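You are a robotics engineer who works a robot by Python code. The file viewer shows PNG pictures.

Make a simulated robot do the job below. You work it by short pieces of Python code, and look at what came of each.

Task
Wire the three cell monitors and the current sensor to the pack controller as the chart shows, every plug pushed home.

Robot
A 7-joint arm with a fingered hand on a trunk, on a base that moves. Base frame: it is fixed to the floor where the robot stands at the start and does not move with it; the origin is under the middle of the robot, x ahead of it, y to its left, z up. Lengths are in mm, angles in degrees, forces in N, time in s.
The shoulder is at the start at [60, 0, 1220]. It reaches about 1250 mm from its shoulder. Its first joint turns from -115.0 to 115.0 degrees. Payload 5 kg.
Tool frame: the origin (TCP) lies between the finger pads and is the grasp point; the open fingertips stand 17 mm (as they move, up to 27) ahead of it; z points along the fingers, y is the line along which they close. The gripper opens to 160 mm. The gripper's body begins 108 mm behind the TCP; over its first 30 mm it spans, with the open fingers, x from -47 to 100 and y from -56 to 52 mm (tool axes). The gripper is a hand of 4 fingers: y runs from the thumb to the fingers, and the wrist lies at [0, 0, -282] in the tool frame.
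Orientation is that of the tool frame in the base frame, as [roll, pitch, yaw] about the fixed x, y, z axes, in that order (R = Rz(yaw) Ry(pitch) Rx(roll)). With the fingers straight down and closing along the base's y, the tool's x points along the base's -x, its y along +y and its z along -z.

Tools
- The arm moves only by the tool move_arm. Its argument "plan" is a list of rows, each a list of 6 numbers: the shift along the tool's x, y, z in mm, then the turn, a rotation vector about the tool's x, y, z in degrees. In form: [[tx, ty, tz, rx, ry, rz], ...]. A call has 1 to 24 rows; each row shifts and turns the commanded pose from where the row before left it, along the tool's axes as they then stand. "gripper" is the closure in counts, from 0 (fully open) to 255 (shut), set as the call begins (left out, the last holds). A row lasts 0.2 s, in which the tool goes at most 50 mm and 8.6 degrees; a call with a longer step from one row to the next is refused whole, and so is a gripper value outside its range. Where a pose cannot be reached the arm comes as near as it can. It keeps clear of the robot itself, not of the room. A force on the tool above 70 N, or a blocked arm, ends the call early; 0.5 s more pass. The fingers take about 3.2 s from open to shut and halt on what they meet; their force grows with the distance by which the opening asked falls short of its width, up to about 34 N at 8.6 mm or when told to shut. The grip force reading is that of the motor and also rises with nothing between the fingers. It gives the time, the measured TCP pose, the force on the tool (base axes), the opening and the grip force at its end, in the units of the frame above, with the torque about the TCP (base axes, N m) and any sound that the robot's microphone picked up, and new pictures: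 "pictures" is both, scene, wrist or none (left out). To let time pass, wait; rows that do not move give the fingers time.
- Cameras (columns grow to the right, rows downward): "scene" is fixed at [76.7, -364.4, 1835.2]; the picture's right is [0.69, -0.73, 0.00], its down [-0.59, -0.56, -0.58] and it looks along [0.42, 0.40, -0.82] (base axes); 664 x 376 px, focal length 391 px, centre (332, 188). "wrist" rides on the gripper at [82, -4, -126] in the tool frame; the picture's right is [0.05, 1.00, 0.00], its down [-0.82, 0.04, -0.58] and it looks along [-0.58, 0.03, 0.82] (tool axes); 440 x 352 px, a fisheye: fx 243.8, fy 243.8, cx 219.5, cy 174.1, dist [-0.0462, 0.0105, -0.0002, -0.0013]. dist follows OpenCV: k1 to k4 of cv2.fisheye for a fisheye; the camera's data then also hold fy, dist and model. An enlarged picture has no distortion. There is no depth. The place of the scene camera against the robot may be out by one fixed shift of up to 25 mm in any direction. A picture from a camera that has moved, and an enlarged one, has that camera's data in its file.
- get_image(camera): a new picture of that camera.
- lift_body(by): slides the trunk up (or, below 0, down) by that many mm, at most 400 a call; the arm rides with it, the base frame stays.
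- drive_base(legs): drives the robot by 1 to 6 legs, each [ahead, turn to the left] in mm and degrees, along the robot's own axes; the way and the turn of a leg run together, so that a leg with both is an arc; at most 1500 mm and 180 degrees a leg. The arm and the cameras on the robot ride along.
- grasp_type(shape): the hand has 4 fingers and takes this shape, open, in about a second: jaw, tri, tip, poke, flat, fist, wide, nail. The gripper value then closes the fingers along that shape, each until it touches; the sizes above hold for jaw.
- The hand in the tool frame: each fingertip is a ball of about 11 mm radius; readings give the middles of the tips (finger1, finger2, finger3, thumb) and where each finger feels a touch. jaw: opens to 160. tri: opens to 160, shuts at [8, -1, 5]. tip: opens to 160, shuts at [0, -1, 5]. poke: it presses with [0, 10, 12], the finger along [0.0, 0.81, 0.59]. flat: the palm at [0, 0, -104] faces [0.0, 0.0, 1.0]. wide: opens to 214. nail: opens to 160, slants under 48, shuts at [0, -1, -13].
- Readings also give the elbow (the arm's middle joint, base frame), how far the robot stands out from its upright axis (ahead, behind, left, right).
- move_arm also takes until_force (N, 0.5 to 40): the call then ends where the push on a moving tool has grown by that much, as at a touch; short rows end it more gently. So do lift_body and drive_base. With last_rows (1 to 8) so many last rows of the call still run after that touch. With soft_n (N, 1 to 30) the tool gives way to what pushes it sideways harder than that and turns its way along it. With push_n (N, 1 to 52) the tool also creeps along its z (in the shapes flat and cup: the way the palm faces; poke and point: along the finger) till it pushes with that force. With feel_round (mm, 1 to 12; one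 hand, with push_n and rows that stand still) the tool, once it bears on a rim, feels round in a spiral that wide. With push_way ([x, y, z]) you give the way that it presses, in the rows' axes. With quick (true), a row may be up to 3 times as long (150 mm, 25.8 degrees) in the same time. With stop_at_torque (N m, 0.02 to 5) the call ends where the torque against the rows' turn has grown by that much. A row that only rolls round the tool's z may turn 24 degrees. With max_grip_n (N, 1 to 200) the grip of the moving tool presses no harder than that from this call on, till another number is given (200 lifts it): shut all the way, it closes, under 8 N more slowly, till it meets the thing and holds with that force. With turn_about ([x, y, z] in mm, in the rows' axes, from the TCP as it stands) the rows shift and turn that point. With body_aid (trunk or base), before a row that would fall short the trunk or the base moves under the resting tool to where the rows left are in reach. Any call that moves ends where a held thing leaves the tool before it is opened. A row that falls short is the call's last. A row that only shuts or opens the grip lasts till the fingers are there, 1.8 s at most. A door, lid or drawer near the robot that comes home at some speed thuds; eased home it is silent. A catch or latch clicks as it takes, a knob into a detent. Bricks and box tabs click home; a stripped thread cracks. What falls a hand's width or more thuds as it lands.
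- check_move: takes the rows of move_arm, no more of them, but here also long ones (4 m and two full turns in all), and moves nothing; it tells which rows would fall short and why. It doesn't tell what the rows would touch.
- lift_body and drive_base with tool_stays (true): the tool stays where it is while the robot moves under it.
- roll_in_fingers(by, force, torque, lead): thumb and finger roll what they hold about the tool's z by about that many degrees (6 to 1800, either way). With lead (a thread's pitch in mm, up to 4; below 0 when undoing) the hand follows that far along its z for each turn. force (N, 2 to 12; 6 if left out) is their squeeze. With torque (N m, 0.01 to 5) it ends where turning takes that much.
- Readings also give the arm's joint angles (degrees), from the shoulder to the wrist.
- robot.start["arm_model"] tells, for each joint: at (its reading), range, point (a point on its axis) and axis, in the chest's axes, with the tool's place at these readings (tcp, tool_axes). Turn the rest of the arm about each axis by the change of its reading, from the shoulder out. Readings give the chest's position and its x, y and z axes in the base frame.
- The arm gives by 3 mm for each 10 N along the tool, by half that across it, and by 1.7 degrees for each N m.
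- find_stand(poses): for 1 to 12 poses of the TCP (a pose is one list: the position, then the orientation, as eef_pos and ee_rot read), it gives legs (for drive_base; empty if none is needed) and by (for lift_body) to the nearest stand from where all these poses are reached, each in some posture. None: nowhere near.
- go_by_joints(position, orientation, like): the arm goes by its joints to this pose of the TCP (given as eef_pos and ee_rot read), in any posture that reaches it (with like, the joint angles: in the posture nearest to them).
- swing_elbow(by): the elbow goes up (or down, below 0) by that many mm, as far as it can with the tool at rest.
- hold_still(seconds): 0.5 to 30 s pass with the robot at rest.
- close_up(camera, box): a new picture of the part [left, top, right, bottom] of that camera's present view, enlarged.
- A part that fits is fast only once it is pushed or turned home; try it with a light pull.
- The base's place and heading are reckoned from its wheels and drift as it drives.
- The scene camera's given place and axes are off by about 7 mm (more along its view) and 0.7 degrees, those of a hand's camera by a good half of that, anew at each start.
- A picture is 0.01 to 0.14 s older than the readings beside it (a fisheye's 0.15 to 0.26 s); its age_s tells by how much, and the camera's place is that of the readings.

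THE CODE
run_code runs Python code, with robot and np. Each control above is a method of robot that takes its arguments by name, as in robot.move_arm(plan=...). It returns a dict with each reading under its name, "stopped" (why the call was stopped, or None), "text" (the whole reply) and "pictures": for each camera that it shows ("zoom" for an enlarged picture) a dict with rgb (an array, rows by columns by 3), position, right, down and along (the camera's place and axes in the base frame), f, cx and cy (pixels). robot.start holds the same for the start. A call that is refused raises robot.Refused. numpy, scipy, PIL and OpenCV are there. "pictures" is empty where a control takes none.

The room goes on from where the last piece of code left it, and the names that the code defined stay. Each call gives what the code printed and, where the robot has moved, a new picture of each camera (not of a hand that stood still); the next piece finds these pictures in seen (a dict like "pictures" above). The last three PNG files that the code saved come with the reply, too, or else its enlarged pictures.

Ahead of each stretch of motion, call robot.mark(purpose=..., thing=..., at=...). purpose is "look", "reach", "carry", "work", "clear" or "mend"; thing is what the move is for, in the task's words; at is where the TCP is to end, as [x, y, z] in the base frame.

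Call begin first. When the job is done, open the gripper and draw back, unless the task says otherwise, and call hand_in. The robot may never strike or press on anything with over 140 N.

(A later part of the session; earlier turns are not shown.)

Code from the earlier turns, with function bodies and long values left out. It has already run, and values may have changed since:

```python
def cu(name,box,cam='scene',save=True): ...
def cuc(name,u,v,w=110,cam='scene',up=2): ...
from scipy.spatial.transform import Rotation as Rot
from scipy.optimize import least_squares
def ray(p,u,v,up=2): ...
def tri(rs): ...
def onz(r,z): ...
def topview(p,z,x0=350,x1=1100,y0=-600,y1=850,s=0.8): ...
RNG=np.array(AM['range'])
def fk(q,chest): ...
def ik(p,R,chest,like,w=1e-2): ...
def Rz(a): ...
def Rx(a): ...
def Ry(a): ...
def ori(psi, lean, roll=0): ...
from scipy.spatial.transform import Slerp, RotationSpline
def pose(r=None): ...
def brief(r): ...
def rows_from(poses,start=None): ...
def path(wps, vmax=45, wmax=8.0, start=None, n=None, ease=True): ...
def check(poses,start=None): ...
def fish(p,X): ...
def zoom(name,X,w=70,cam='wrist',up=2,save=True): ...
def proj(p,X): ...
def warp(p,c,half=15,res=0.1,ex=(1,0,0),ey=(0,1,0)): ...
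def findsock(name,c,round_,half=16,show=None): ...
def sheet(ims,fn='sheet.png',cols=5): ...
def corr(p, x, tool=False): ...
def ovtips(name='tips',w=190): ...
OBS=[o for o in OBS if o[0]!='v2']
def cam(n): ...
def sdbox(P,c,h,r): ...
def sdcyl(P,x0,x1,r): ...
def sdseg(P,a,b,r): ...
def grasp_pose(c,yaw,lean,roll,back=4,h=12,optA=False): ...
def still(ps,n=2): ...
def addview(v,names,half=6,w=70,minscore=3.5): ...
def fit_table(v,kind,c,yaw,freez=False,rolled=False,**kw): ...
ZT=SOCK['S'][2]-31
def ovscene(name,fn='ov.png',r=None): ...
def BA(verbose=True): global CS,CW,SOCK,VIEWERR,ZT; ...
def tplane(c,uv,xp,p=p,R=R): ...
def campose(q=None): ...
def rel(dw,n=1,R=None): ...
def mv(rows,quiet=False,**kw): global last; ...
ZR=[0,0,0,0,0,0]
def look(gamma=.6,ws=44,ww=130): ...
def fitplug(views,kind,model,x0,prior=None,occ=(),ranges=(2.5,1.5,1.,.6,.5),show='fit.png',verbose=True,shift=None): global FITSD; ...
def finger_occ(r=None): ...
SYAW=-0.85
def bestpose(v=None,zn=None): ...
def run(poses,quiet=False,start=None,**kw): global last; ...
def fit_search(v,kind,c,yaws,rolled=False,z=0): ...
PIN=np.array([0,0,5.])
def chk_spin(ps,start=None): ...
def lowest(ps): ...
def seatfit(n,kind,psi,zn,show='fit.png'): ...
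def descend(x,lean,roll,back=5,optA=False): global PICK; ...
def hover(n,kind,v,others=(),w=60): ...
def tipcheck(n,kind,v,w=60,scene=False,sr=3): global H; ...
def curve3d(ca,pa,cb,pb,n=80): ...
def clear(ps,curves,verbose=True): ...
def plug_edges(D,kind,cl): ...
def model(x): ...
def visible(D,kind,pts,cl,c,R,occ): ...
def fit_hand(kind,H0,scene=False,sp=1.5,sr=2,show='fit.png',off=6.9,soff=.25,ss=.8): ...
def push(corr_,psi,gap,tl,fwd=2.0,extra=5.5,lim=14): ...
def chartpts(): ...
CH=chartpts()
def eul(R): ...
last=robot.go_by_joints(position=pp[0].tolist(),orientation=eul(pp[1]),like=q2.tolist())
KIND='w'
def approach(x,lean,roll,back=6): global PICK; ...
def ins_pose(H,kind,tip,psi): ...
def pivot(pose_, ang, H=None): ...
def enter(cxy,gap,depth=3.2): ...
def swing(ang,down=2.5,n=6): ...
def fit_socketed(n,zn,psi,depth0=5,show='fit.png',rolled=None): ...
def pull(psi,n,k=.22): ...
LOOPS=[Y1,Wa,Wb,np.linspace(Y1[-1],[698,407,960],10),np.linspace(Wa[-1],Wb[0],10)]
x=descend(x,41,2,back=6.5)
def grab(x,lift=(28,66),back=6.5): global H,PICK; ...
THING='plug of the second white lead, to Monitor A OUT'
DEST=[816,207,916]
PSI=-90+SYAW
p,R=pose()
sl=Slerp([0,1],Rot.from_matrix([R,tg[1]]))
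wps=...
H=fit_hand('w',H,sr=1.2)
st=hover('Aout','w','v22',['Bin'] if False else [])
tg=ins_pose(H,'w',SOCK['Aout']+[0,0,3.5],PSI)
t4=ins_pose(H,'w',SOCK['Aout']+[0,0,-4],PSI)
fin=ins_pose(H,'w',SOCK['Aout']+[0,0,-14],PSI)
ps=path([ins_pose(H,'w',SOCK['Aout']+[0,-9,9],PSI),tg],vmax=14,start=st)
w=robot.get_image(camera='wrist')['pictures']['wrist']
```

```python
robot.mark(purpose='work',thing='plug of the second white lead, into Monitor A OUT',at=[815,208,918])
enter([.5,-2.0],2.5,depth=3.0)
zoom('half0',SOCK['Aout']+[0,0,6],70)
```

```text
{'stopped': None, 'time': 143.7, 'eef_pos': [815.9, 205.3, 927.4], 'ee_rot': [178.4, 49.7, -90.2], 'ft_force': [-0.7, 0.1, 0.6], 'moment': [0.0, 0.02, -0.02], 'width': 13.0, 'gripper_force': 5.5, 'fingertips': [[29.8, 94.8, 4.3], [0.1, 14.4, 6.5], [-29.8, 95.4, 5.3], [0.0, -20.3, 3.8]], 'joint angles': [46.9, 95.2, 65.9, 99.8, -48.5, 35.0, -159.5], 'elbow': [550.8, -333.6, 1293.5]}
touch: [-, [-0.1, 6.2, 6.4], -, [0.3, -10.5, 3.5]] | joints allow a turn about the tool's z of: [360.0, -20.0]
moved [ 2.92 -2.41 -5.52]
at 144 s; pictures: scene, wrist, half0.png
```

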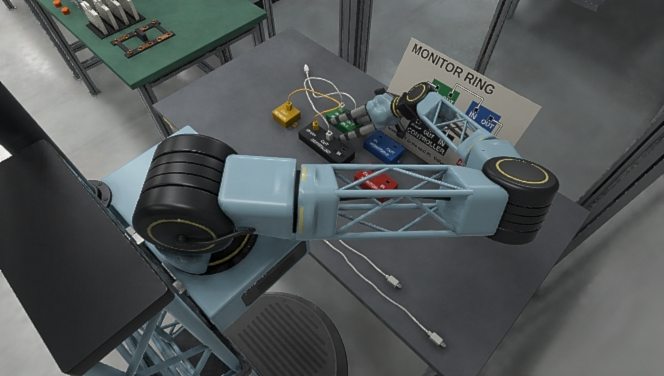

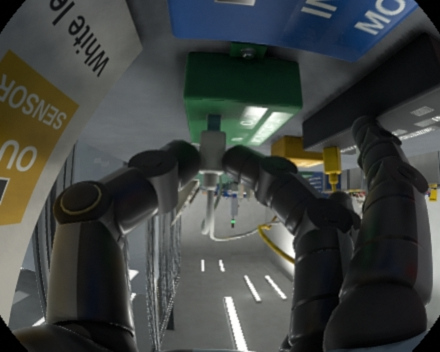

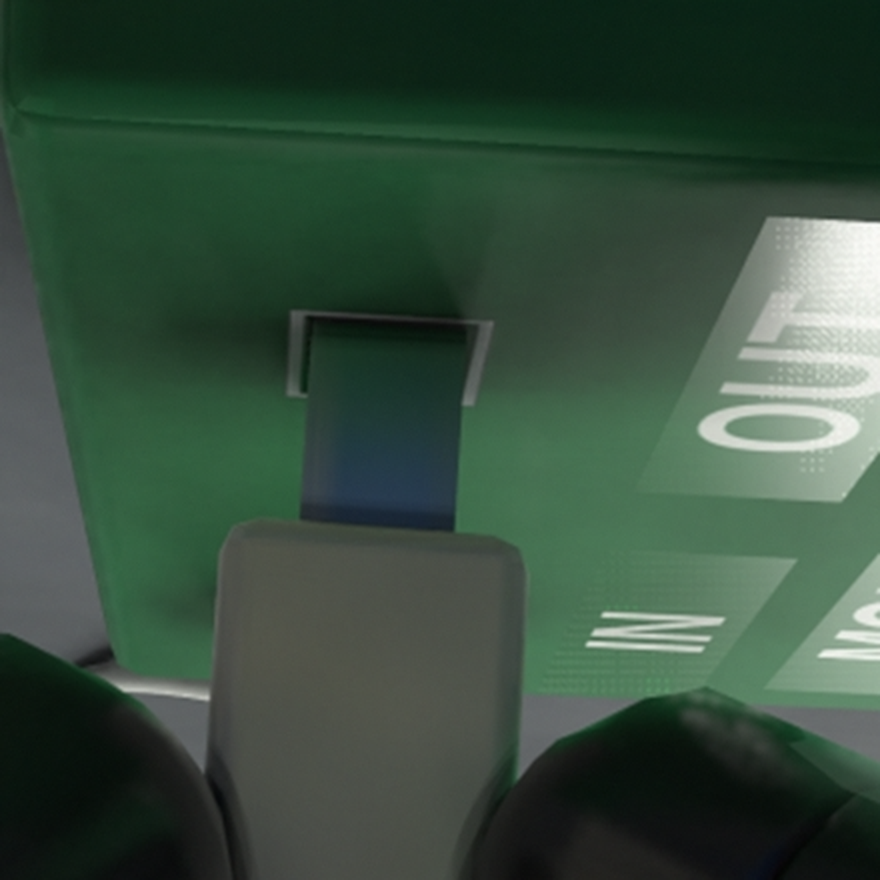

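```python
def swing(ang,psi,down=2.2,fwd=.8,n=5):
    p,R=campose(); ps=[]; fw=-(Rz(psi)@[1,0,0])
    w=np.array([.7]+[1]*(n-2)+[.7]); u=np.cumsum(w)/w.sum()
    for t in u:
        q=pivot((p,R),ang*t); ps.append((q[0]+fw*fwd*t-[0,0,down*t],q[1]))
    run(still(ps,1),start=(p,R),until_force=8)
swing(33,PSI)
z=zoom('half2',SOCK['Aout']+[0,0,14],100)
addview('v24',['Bin']); BA(False); print(VIEWERR['v24'])
x=fit_socketed('Aout',[corr(z,CW+VIEWERR['v24'])],PSI)
p,R=bestpose('v24','v24_Bin'); print([(p+R@t-SOCK['Aout']).round(1) for t in last['fingertips']])
```

```text
{'stopped': None, 'time': 145.5, 'eef_pos': [815.9, 209.8, 928.0], 'ee_rot': [178.9, 17.0, -89.3], 'ft_force': [0.4, 0.2, 1.2], 'moment': [0.04, 0.03, 0.02], 'width': 10.5, 'gripper_force': 6.6, 'fingertips': [[29.8, 94.8, 4.3], [0.1, 13.0, 5.7], [-29.8, 95.4, 5.3], [0.1, -19.2, 4.2]], 'joint angles': [24.6, 70.7, 49.4, 102.2, -59.8, 34.0, -127.9], 'elbow': [634.8, -171.1, 1499.9]}
touch: [-, [0.3, 7.9, 6.2], -, [-0.6, -9.0, 4.2]] | joints allow a turn about the tool's z of: [360.0, -50.0]
err [ 1.5  1.  -0.5] [ 0.28 -0.06 -0.1 ]
tmp [808.49  99.96 894.2 ] th 0.0 size 9.40 13.20 score 0.0
[-5.45  1.02  5.15 -0.09 -0.05 -0.05]
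 n 22 med err mm 0.17; shift [ 0.26 -0.41] depth 9.5 tilt [-6.74 -2.84 -0.88]
[array([-88.3, -30.8,  19.8]), array([-6.9, -0.6, 25.9]), array([-89.7,  26.5,  36.3]), array([25.3, -0.5, 26.9])]
at 145 s; pictures: scene, wrist, half2.png, socks.png, fit.png
```

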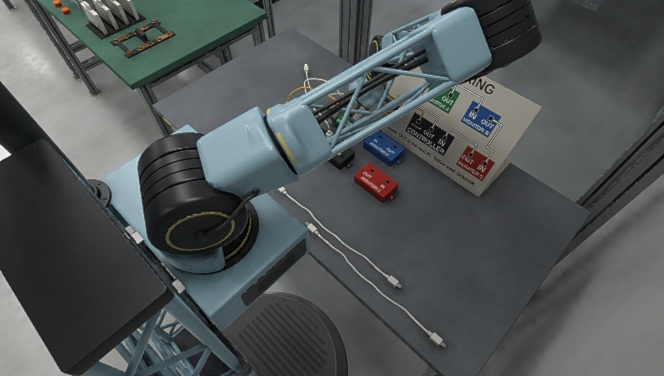

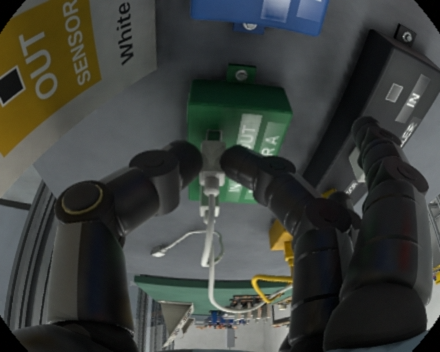

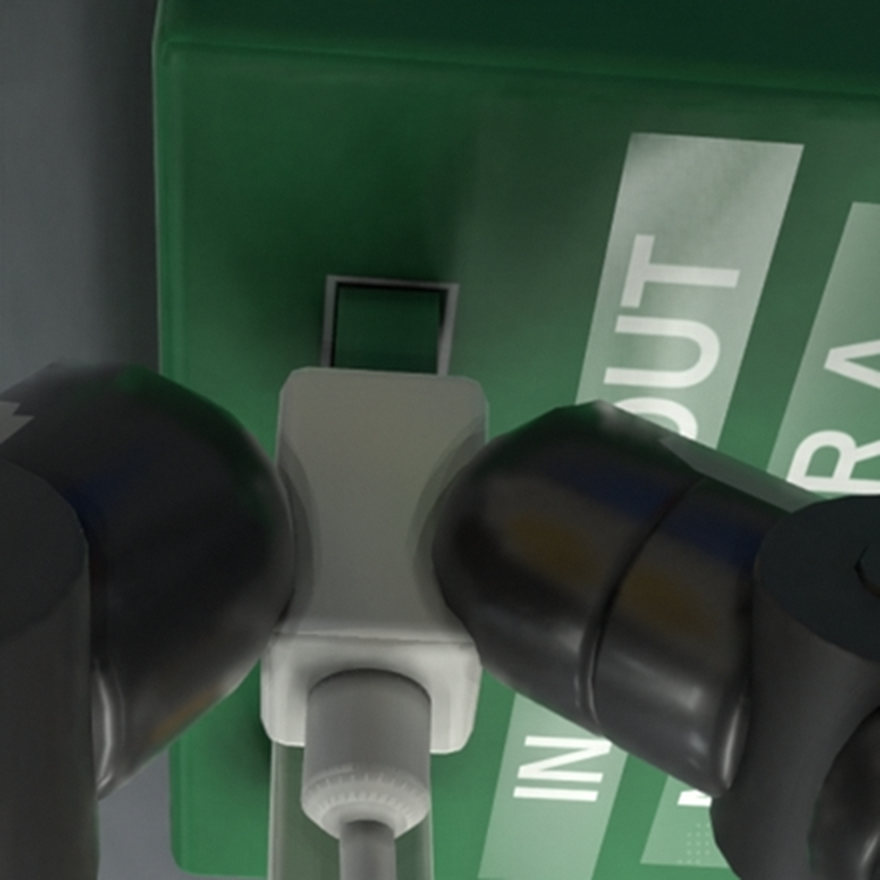

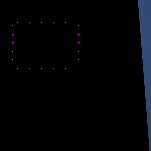

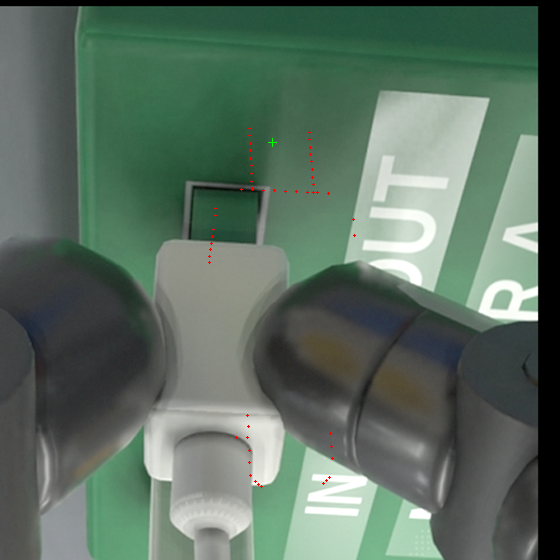

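```python
OBS=[o for o in OBS if o[0]!='v24']; BA(False); print({k:v.round(1).tolist() for k,v in SOCK.items()})
def selfcam(z,n,near):
    # shift the camera sideways/up so that the socket's near rim edge falls where it is seen (near: its two outer corners, 2x px)
    c=corr(z,CW); P=SOCK[n]+np.array([[5.3,-7.25,0],[-5.3,-7.25,0]])@Rz(SYAW).T
    def f(x):
        q=dict(c); q['position']=c['position']+x; return np.r_[((proj(q,P)*2-near)/3).ravel(),x/1.2]
    x=least_squares(f,np.zeros(3)).x; q=dict(c); q['position']=c['position']+x; print('cam shift',x); return q,x
cc,dx=selfcam(z,'Aout',np.array([[326,275],[459,283]]))
x=fit_socketed('Aout',[cc],PSI)
p,R=campose(); print([(p+dx+R@t-SOCK['Aout']).round(1) for t in last['fingertips']])
```

```text
{'S': [698.2, 407.4, 894.2], 'Cs': [696.4, 279.4, 894.2], 'Kout': [695.7, 217.4, 894.2], 'Kin': [694.9, 155.4, 894.2], 'Cout': [693.3, 37.4, 894.2], 'Cin': [692.5, -22.6, 894.2], 'Ain': [816.6, 276.0, 894.2], 'Aout': [815.8, 215.9, 894.2], 'Bin': [814.5, 106.0, 894.2], 'Bout': [813.7, 45.9, 894.2]}
cam shift [-0.82 -0.48 -0.42]
 n 55 med err mm 0.08; shift [ 0.33 -0.43] depth 5.1 tilt [-5.56  0.23 -0.45]
[array([-94.5, -37. ,  21.7]), array([-13.1,  -6.8,  27.7]), array([-95.8,  20.3,  38.1]), array([19.2, -6.7, 28.6])]
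at 145 s; pictures: fit.png
```

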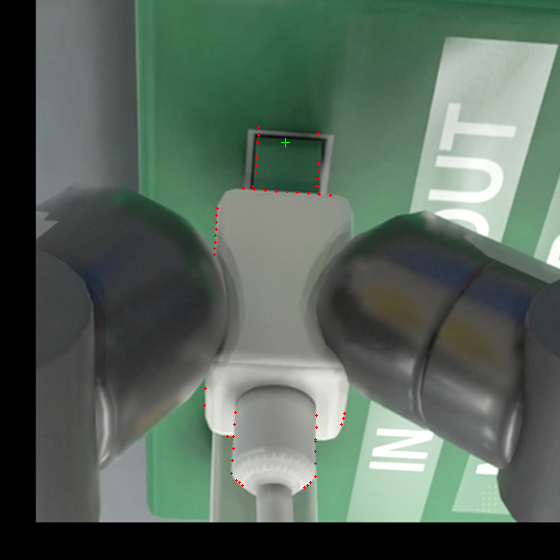

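```python
R=campose()[1]; p0=campose()[0]
mv(rel([-.6,-1.2,-1.5],1,R)+rel([0,.3,-13.5],7,R)+[ZR],until_force=16,gripper=255,max_grip_n=20); print('moved',campose()[0]-p0)
zoom('half',SOCK['Aout']+[0,0,14],110)
```

```text
{'stopped': None, 'time': 147.4, 'eef_pos': [816.5, 207.6, 916.5], 'ee_rot': [179.1, 17.1, -89.3], 'ft_force': [1.6, -2.1, 9.9], 'moment': [0.05, 0.02, -0.01], 'width': 10.6, 'gripper_force': 20.5, 'fingertips': [[29.8, 94.8, 4.3], [0.1, 13.0, 5.7], [-29.8, 95.4, 5.3], [0.4, -18.4, 3.4]], 'joint angles': [24.3, 71.5, 48.6, 101.9, -60.4, 33.1, -127.8], 'elbow': [637.0, -171.5, 1488.6]}
touch: [-, [0.0, 7.8, 6.3], -, [-0.2, -8.0, 4.0]] | joints allow a turn about the tool's z of: [360.0, -50.0] | heard: snap
moved [ -2.12  -0.58 -10.39]
at 147 s; pictures: scene, wrist, half.png
```

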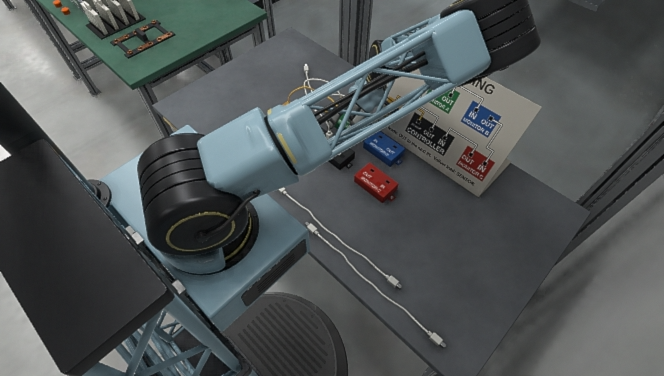

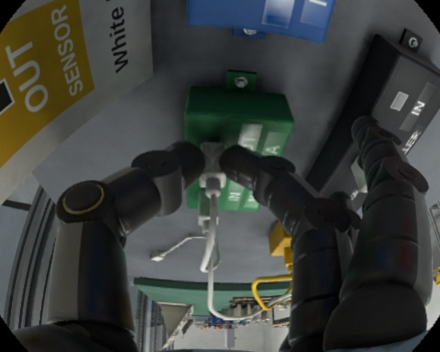

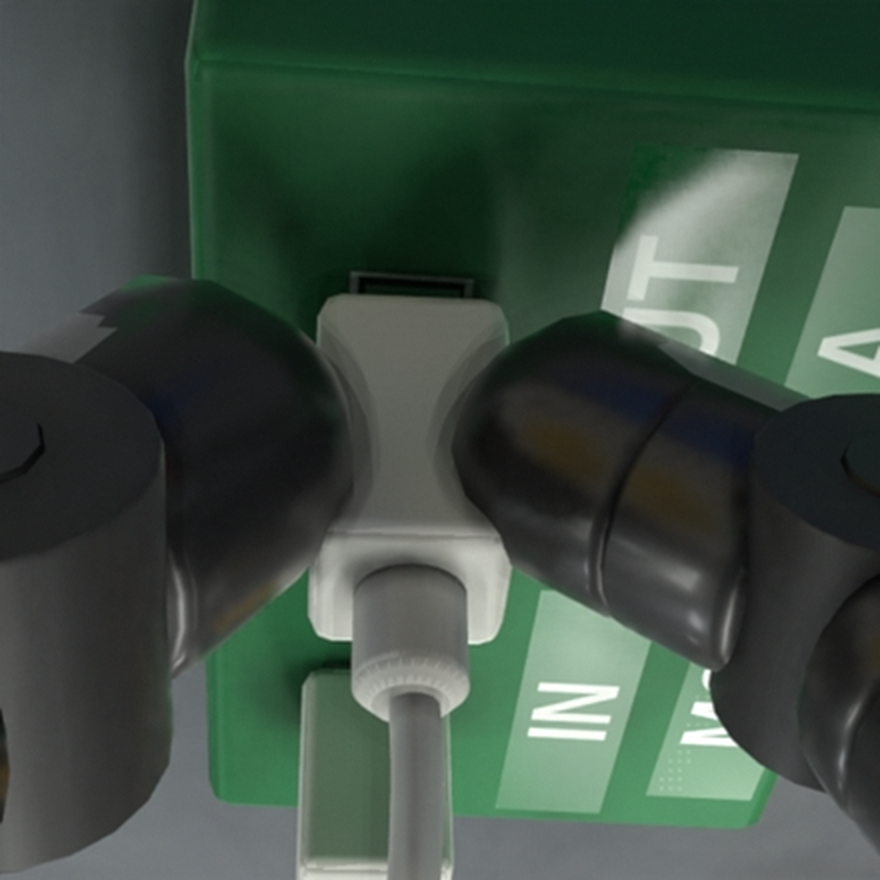

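```python
import inspect
print(pose())
```

```text
(array([816.5, 207.6, 916.5]), array([[ 0.01, -1.  , -0.02],
       [-0.96, -0.02,  0.29],
       [-0.29,  0.02, -0.96]]))
at 147 s; pictures: none, as the robot has not moved
```

```python
robot.mark(purpose='work',thing='white plug in A OUT (light pull check)',at=pose()[0].tolist())
pull(PSI,'Aout',.08)
```

```text
{'stopped': None, 'time': 148.8, 'eef_pos': [814.9, 207.4, 918.1], 'ee_rot': [179.0, 17.0, -89.3], 'ft_force': [0.0, 0.0, -0.1], 'moment': [0.04, 0.04, 0.01], 'width': 9.7, 'gripper_force': 8.9, 'fingertips': [[30.3, 94.4, 4.9], [0.1, 13.0, 5.7], [-29.8, 94.4, 5.4], [0.3, -19.0, 4.0]], 'joint angles': [24.3, 71.3, 48.7, 101.9, -60.2, 33.3, -127.9], 'elbow': [636.6, -171.7, 1493.5]}
mean force: [-0.16, -0.44, -0.21] | touch: [-, [0.3, 6.6, 5.7], -, [-0.4, -9.3, 4.2]] | joints allow a turn about the tool's z of: [360.0, -50.0]
moved [ 0.2  -0.04 -0.47]
at 149 s; pictures: scene, wrist, seat2.png
```

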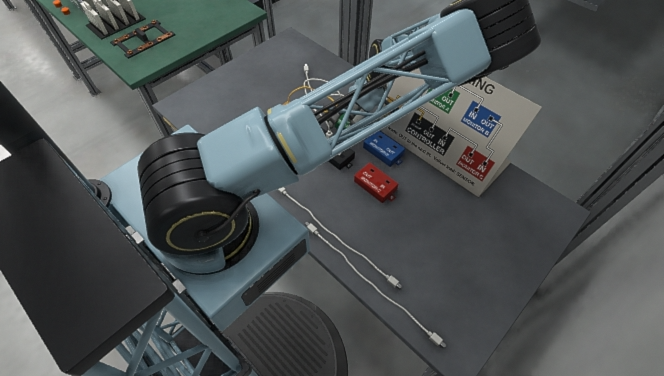

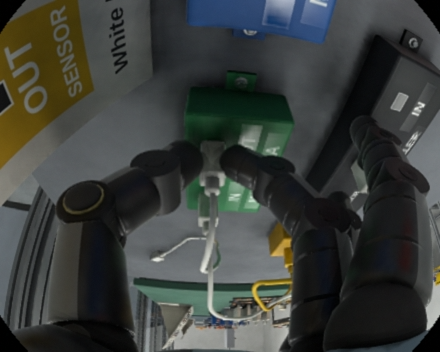

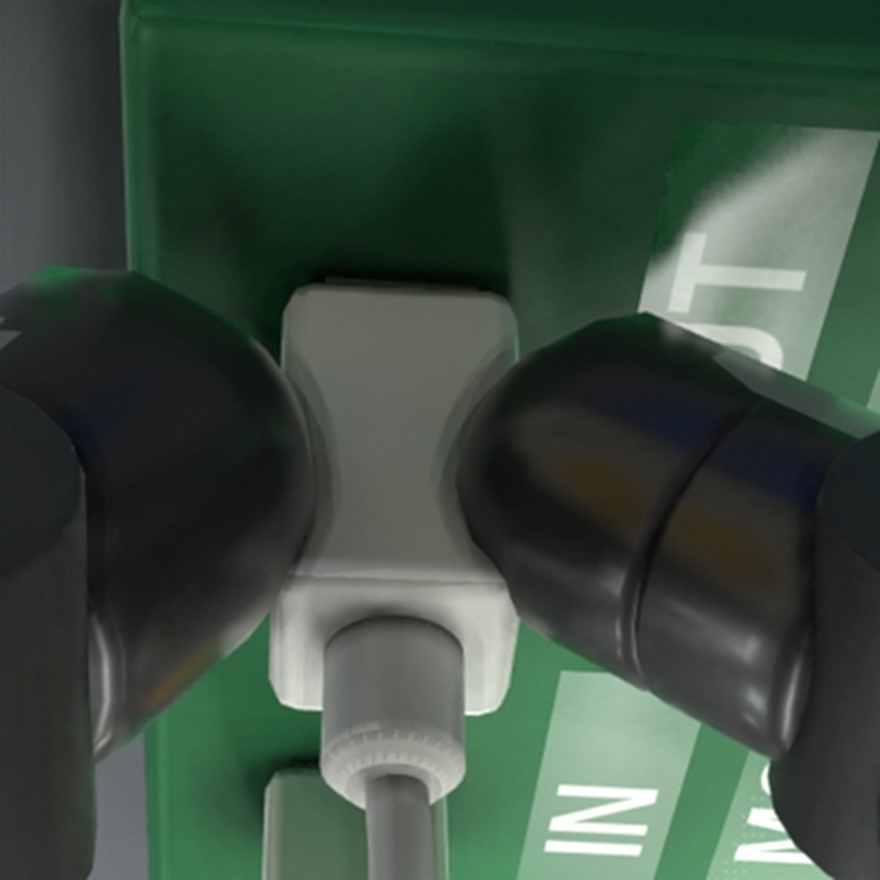

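```python
p0=campose()[0]
mv(rel([0,0,1.4],2,campose()[1])+[ZR]*2); print('moved',campose()[0]-p0)
zoom('seat2',SOCK['Aout']+[0,0,10],90)
```

```text
{'stopped': None, 'time': 150.1, 'eef_pos': [815.1, 207.5, 918.3], 'ee_rot': [178.9, 16.9, -89.2], 'ft_force': [0.3, -1.1, -2.5], 'moment': [-0.01, -0.01, -0.01], 'width': 9.2, 'gripper_force': 9.2, 'fingertips': [[29.8, 92.8, 4.7], [0.1, 13.0, 5.7], [-29.8, 94.4, 5.4], [0.3, -19.0, 4.0]], 'joint angles': [24.3, 71.3, 48.7, 101.9, -60.2, 33.3, -127.9], 'elbow': [636.6, -171.7, 1493.5]}
mean force: [0.17, -0.17, -1.96] | touch: [-, [-0.3, 7.1, 6.8], -, [-0.2, -8.6, 4.0]] | joints allow a turn about the tool's z of: [360.0, -50.0]
moved [0.26 0.07 0.26]
at 150 s; pictures: scene, wrist, seat2.png
```

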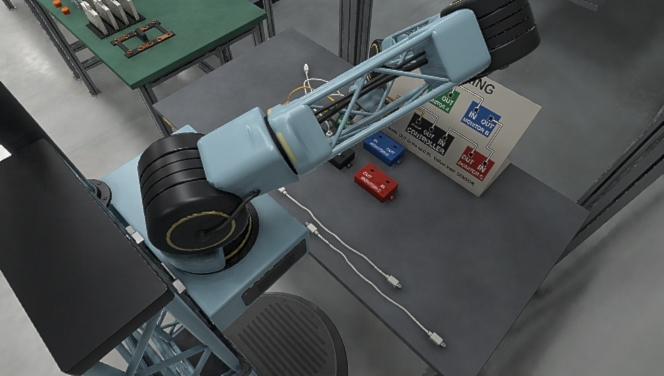

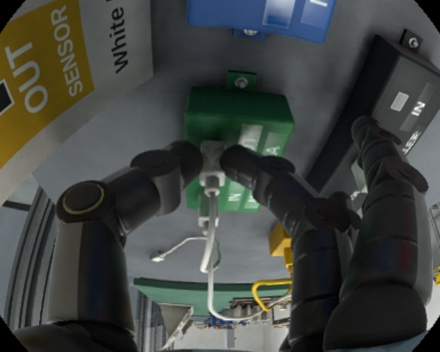

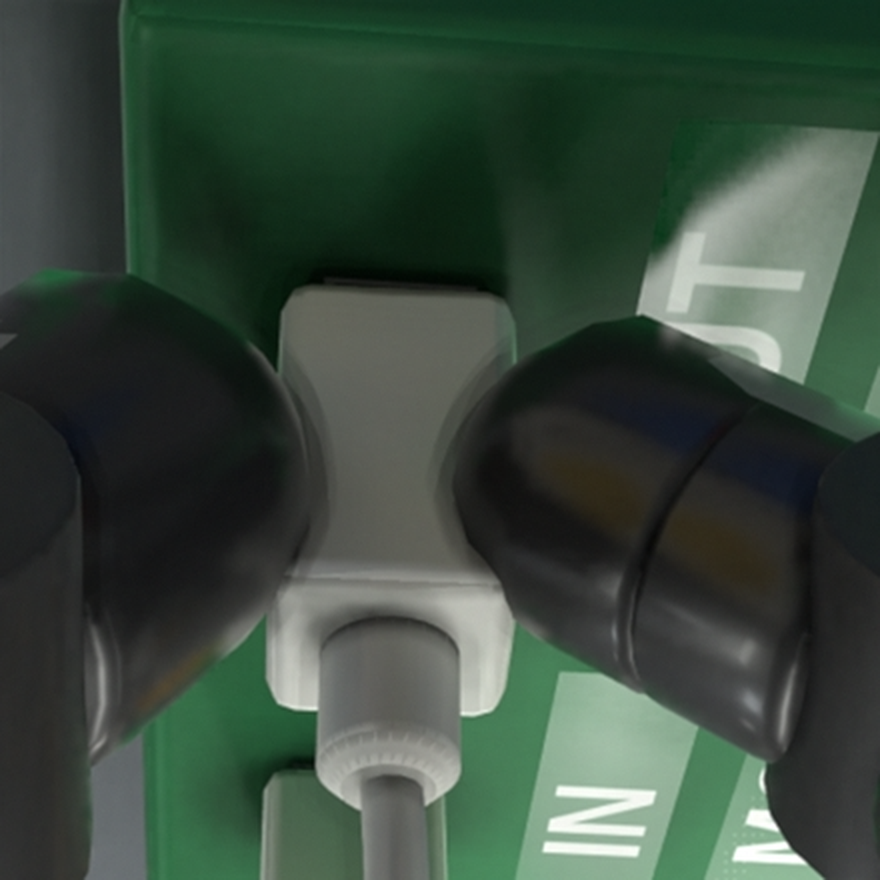

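```python
robot.mark(purpose='clear',thing='white plug in A OUT',at=(pose()[0]+[0,-20,60]).tolist())
mv([ZR]*3,gripper=215)
z=zoom('fs',[890,550,ZT+8],50,'scene')
z=zoom('fw',[890,550,ZT+8],70)
z=zoom('fs2',[820,400,ZT+50],150,'scene')
```

```text
{'stopped': None, 'time': 151.9, 'eef_pos': [815.8, 207.8, 917.9], 'ee_rot': [179.1, 16.9, -89.4], 'ft_force': [0.5, 0.2, -0.1], 'moment': [0.0, 0.01, -0.06], 'width': 26.6, 'gripper_force': 0.0, 'fingertips': [[30.2, 123.5, -15.2], [0.5, 24.5, 6.8], [-30.0, 126.1, -16.7], [0.4, -24.5, 4.1]], 'joint angles': [24.3, 71.1, 48.6, 102.0, -60.3, 33.2, -127.7], 'elbow': [637.8, -168.2, 1494.0]}
mean force: [0.49, 0.0, -0.65] | joints allow a turn about the tool's z of: [360.0, -50.0]
at 152 s; pictures: scene, wrist, fs.png, fw.png, fs2.png
```

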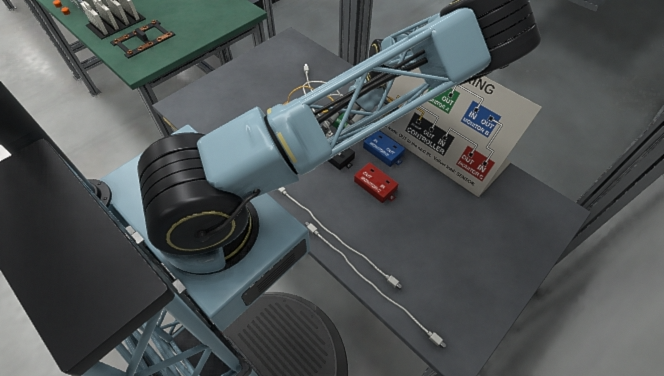

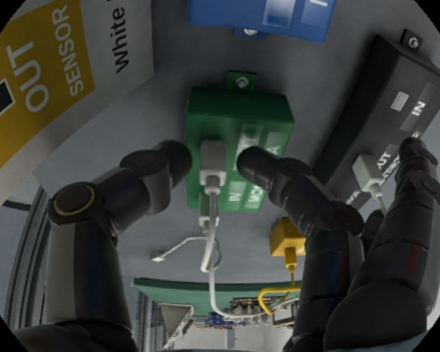

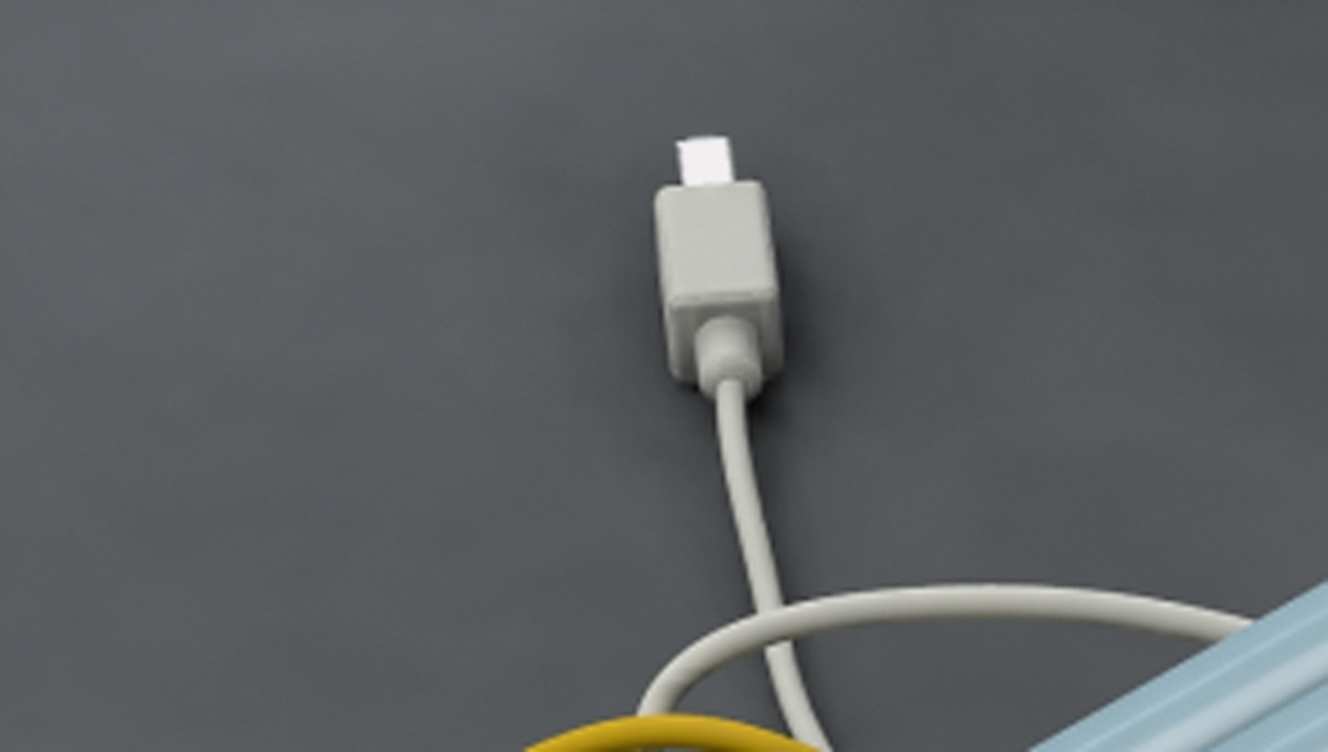

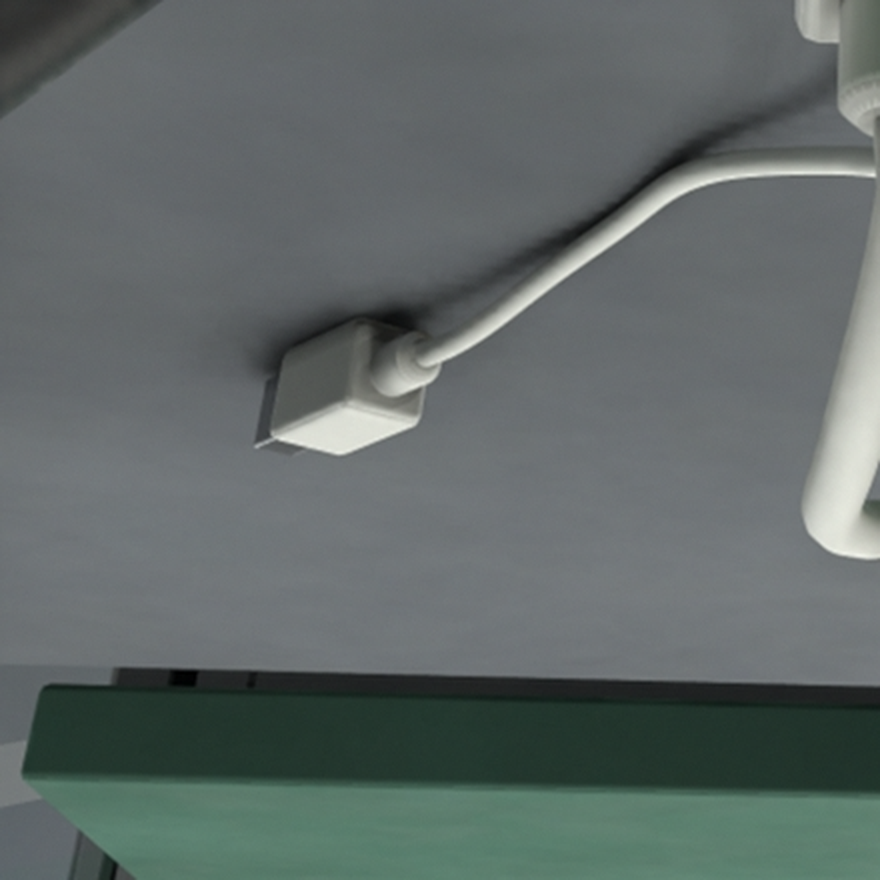

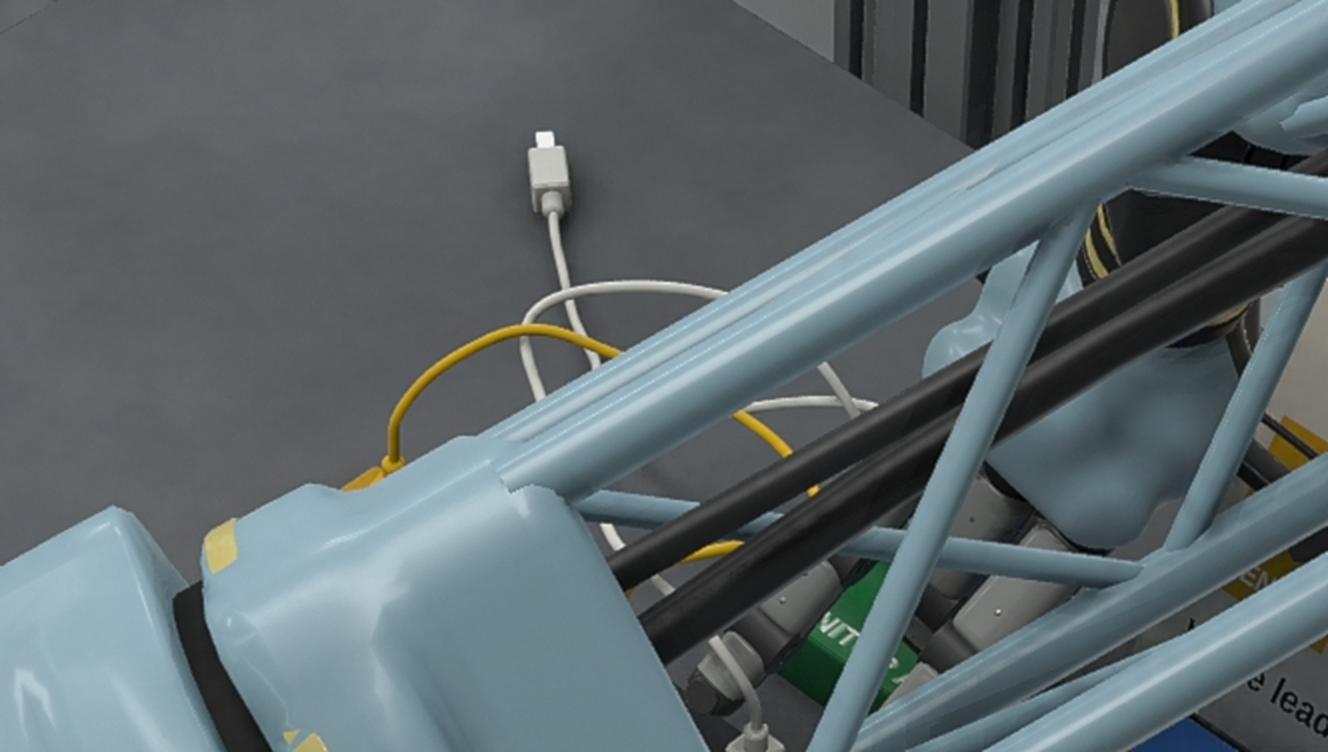

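```python
c0=onz(ray(cam('fs'),716,245),ZT+15); print(c0)
xF=fit_table(['fs'],'w',c0,50,rolled=False)
xF2=fit_table(['fs','fw'],'w',xF,xF[2],freez=True,rolled=False)
z=zoom('cw',[815,330,ZT+90],130)
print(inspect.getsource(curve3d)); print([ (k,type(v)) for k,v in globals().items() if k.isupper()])
```

```text
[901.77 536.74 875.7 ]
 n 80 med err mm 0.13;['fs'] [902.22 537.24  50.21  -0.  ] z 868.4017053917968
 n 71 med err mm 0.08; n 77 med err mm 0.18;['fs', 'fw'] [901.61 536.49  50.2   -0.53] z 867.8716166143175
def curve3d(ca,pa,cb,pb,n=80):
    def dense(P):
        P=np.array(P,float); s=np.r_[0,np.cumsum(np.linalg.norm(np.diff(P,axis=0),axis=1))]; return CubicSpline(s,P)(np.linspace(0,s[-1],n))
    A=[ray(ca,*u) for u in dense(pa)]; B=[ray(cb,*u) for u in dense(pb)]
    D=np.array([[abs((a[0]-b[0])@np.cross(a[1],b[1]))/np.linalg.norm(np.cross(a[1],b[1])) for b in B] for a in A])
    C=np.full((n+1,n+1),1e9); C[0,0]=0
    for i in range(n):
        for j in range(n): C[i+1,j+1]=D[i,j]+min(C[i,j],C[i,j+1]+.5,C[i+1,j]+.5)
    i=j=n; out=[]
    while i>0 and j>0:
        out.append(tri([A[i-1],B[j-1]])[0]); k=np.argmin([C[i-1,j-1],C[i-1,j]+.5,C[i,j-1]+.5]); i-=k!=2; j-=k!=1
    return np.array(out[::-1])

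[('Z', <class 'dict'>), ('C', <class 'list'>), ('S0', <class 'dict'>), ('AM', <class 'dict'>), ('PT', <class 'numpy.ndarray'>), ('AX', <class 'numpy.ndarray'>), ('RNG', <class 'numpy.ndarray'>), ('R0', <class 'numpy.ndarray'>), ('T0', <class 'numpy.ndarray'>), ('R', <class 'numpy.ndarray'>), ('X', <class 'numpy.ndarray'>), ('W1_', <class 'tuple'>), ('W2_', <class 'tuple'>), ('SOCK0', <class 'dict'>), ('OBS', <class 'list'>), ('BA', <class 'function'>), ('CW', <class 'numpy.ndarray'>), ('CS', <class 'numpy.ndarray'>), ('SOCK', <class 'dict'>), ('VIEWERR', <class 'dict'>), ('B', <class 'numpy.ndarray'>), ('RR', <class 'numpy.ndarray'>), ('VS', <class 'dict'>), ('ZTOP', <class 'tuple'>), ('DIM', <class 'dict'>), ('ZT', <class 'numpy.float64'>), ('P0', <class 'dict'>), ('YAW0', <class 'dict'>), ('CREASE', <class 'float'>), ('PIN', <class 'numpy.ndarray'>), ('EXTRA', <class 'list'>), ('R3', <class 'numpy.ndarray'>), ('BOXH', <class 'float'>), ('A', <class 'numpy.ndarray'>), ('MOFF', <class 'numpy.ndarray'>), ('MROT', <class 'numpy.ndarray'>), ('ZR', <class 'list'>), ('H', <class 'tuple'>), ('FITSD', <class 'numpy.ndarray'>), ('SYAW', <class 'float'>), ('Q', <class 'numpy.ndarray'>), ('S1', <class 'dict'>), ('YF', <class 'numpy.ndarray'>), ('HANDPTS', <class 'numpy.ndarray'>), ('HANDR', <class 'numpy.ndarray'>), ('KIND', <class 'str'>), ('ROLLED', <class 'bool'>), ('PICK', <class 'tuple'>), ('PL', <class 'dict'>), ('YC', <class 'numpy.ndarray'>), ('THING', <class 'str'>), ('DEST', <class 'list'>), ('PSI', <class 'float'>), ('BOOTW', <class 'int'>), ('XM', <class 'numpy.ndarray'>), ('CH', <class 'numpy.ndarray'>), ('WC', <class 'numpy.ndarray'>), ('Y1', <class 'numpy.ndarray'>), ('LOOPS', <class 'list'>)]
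at 152 s; pictures: fit.png, cw.png
```

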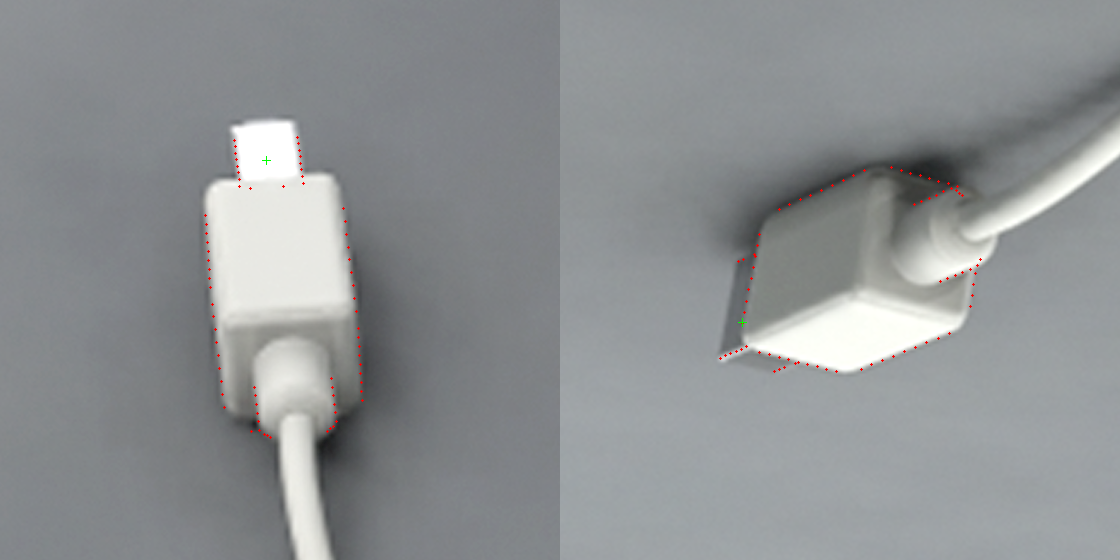

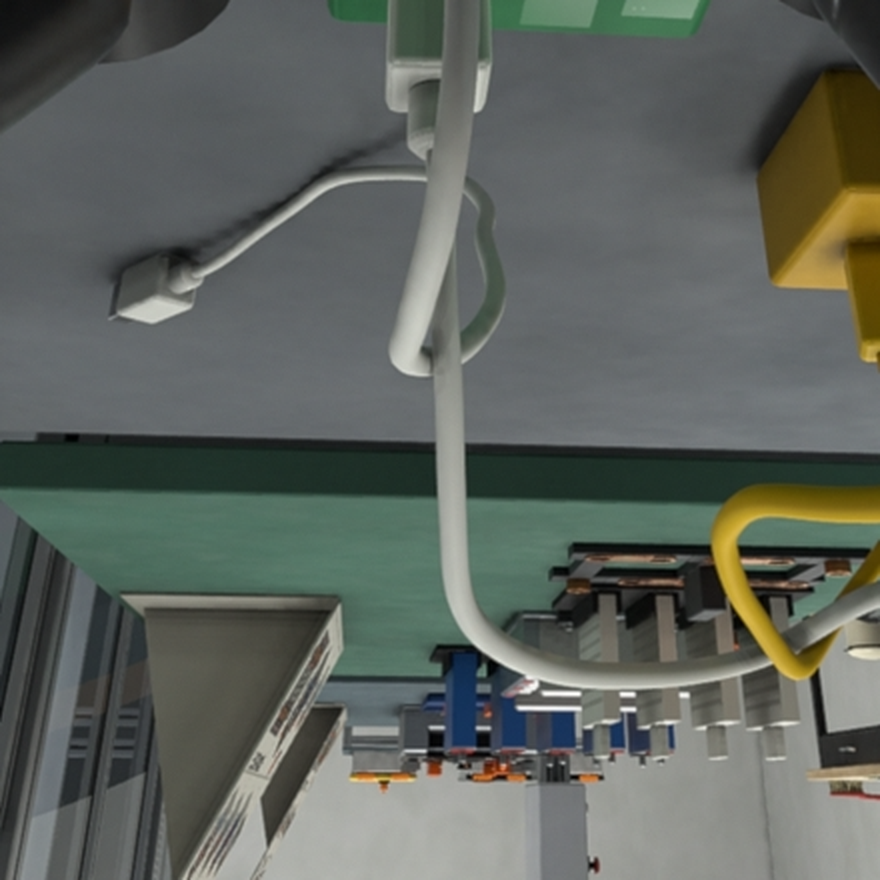

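```python
print(RNG)
print({k:v for k,v in last.items() if k not in('pictures','text')})
xF=np.array([901.9,537,50.2,0])
pg,Rg=grasp_pose(xF,xF[2],41,2,back=6.5,h=15); print(pg,eul(Rg))
ch=np.array(last['chest']['position']) if isinstance(last.get('chest'),dict) else None; print(ch)
```

```text
[[-112.  112.]
 [ -18.  155.]
 [-147.  147.]
 [   2.  147.]
 [-164.  164.]
 [-115.  115.]
 [-172.  172.]]
{'stopped': None, 'time': 151.9, 'eef_pos': [815.8, 207.8, 917.9], 'ee_rot': [179.1, 16.9, -89.4], 'ft_force': [0.5, 0.2, -0.1], 'mean force': [0.49, 0.0, -0.65], 'moment': [0.0, 0.01, -0.06], 'width': 26.6, 'gripper_force': 0.0, 'shape': 'tip', 'fingertips': [[30.2, 123.5, -15.2], [0.5, 24.5, 6.8], [-30.0, 126.1, -16.7], [0.4, -24.5, 4.1]], 'joint angles': [24.3, 71.1, 48.6, 102.0, -60.3, 33.2, -127.7], 'elbow': [637.8, -168.2, 1494.0], "joints allow a turn about the tool's z of": [360.0, -50.0], 'trunk travel left (down, up)': [-712.0, 278.0], 'robot x, y, heading': [123.0, 1.2, -0.0], 'stands out': [773.0, 310.0, 350.0, 350.0], 'chest position': [124.7, -0.7, 1359.1], 'chest axes': [[1.0, -0.0011, -0.0002], [0.0011, 1.0, -0.0001], [0.0002, 0.0001, 1.0]]}
[895.54 529.57 879.47] [177.35078670181952, -40.96966622823246, 51.93768745384397]
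None
at 152 s; pictures: none, as the robot has not moved
```

```python
ch=np.array(last['chest position'])
def sols(p,R,n=60,seed=0):
    rng=np.random.default_rng(seed); out=[]
    for i in range(n):
        like=np.array([30,60,0,90,0,0,0.])+rng.uniform(-1,1,7)*[40,30,90,40,160,110,170]
        q,e=ik(p,R,ch,like,w=3e-3)
        if e<.5: out.append(np.r_[q,fk(q,ch)[2][3]])
    out=np.array(out); return out[np.argsort(out[:,2])]
np.set_printoptions(suppress=True,linewidth=150)
print(sols(pg,Rg,30).round(0))
Rb=ori(PSI,-49,0); pb=SOCK['Bin']+[0,-5,35]
print(eul(Rb)); print(sols(pb,Rb,20).round(0))
```

```text
[[ -70.   89.  -56.   87.  138.   49.  -10.  391.  456. 1347.]
 [ -65.   83.  -48.   87.  136.   43.  -18.  421.  439. 1391.]
 [ -40.   70.   -8.   87.  -37.  -22.  119.  560.  303. 1494.]
 [ -35.   69.   -2.   87.  -32.  -20.  109.  578.  277. 1496.]
 [ -35.   69.   -2.   87.  148.   20.  -72.  579.  275. 1496.]
 [ -31.   69.    4.   87.  -24.  -17.   96.  597.  249. 1496.]
 [ -27.   70.   10.   87.  164.   16.  -97.  612.  225. 1493.]
 [ -27.   70.   10.   87.  164.   16.  -97.  612.  225. 1493.]
 [ -26.   70.   10.   87.  -15.  -16.   81.  614.  221. 1492.]
 [ -24.   70.   14.   87.   -9.  -15.   73.  622.  207. 1489.]
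 [ -23.   71.   16.   87.   -5.  -15.   68.  627.  198. 1486.]
 [ -22.   71.   16.   87.   -3.  -15.   65.  629.  194. 1485.]
 [ -19.   72.   21.   87.    5.  -15.   54.  638.  175. 1478.]
 [ -18.   72.   23.   87.   10.  -16.   46.  644.  163. 1473.]
 [ -17.   72.   24.   87.   11.  -16.   45.  645.  161. 1472.]
 [ -15.   73.   26.   87. -164.   16. -143.  651.  148. 1466.]
 [ -10.   76.   35.   87. -151.   19. -164.  667.  108. 1441.]
 [ -10.   77.   35.   87. -150.   19. -165.  667.  106. 1440.]
 [  -7.   78.   39.   87. -146.   20. -172.  673.   89. 1428.]
 [  -7.   78.   39.   87. -146.   20. -172.  673.   89. 1428.]
 [  -7.   78.   39.   87. -146.   20. -172.  673.   89. 1428.]
 [  -7.   79.   40.   87.   35.  -21.    6.  674.   86. 1424.]
 [   2.   89.   56.   87.   44.  -30.  -20.  685.   14. 1345.]
 [   3.   89.   57.   87.   44.  -31.  -21.  685.   12. 1341.]
 [   4.   91.   60.   87. -135.   33.  156.  685.    2. 1325.]
 [   4.   92.   60.   87. -135.   33.  155.  684.    1. 1322.]
 [   6.   95.   65.   87.   45.  -36.  -30.  681.  -15. 1293.]
 [   9.  104.   74.   87.   44.  -43.  -41.  667.  -37. 1229.]]
[179.99999999999997, 49.00000000000001, -90.85000000000002]
[[ -19.   73.  -38.  100.  -86.  -84.  -75.  654.  132. 1475.]
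 [ -19.   72.  -37.  100.  -86.  -83.  -75.  654.  129. 1477.]
 [ -18.   72.  -36.  100.   93.   82.  105.  654.  124. 1480.]
 [  -3.   65.  -17.  100.   80.   66.  106.  655.   12. 1532.]
 [  -1.   65.  -14.  100.   78.   64.  107.  654.   -2. 1535.]
 [  12.   63.    3.  100. -114.  -52.  -69.  641.  -96. 1544.]
 [  17.   64.    9.  100. -119.  -47.  -66.  633. -130. 1541.]
 [  19.   64.   11.  100.   59.   46.  115.  631. -142. 1539.]
 [  22.   65.   15.  100. -126.  -43.  -62.  624. -165. 1534.]
 [  28.   67.   22.  100.   45.   39.  123.  612. -205. 1521.]
 [  36.   71.   33.  100.   28.   33.  136.  590. -265. 1490.]
 [  39.   73.   38.  100. -162.  -31.  -36.  579. -289. 1473.]
 [  48.   82.   52.  100.  -15.   31.  170.  540. -351. 1402.]
 [  49.   82.   52.  100.  164.  -31.   -9.  539. -353. 1400.]
 [  49.   83.   53.  100.  -17.   31.  172.  537. -355. 1397.]
 [  54.   91.   61.  100.  -38.   36. -172.  508. -383. 1334.]
 [  55.   92.   63.  100.  -41.   37. -170.  503. -386. 1324.]
 [  59.  102.   73.  100.  121.  -47.   22.  469. -396. 1240.]
 [  60.  105.   75.  100.  117.  -49.   24.  460. -395. 1218.]
 [  62.  125.   92.  100.  -83.   70. -149.  414. -346. 1077.]]
at 152 s; pictures: none, as the robot has not moved
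```

```python
st=campose(); p,R=st
AC=np.array([[815.8,215.9,930],[816,220,955],[820,240,980],[823,270,985],[818,310,970],[805,350,940],[805,390,905],[820,425,875],[845,460,864],[870,497,865],[888,520,868]])
from scipy.interpolate import CubicSpline
ACd=CubicSpline(np.arange(len(AC)),AC)(np.linspace(0,len(AC)-1,80))
pre=pg+Rz(xF[2])@[-8,0,55]
wps=[(p+[0,-22,45],R),(p+[0,-15,130],ori(-80,-10,0)),(np.array([850,340,1075]),ori(-20,12,0)),(np.array([880,490,1010]),ori(42,38,2)),(pre,Rg)]
ps=path(wps,vmax=45,start=st); chk_spin(ps,st); clear(ps,LOOPS+[ACd]); clear(ps,[CH+[10,0,0]]); r=check(ps,st)
```

```text
rows 23 sum turn [  29.78   54.55 -133.14] max 43.6 7.8
7/4(891) 8/3(934) 23/3(978) 44/3(1004) 48/3(1011) 49/14(1017) 46/14(1022) 47/14(1026) 51/3(1030) 56/3(1032) 63/3(1034) 70/3(1036) 63/3(1036) 57/3(1034) 53/3(1031) 53/3(1026) 60/3(1017) 73/4(1007) 81/5(996) 85/5(984) 70/13(959) 49/13(918) 42/13(902)
42/11(891) 65/11(934) 89/11(978) 106/11(1004) 112/14(1011) 112/14(1017) 115/14(1022) 120/14(1026) 130/14(1030) 143/14(1032) 137/0(1034) 133/0(1036) 131/0(1036) 134/0(1034) 141/0(1031) 153/0(1026) 167/1(1017) 173/4(1007) 182/4(996) 197/4(984) 217/4(959) 229/5(918) 235/5(902)
would fall short: row 14, 15, 16, 17, 18, 19, 20, 21 (row 14: joint 7 at its end (1 is at the shoulder); short by 17.0 mm and 7.0 degrees; another posture of the arm reaches the last pose; with body_aid the robot looks for a place from which the rows are in reach)
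fingertips at the last pose, as now bent (base frame): [[992.0, 456.0, 969.0], [911.0, 512.0, 931.0], [965.0, 419.0, 931.0], [872.0, 542.0, 931.0]]
at 152 s; pictures: scene, wrist
```

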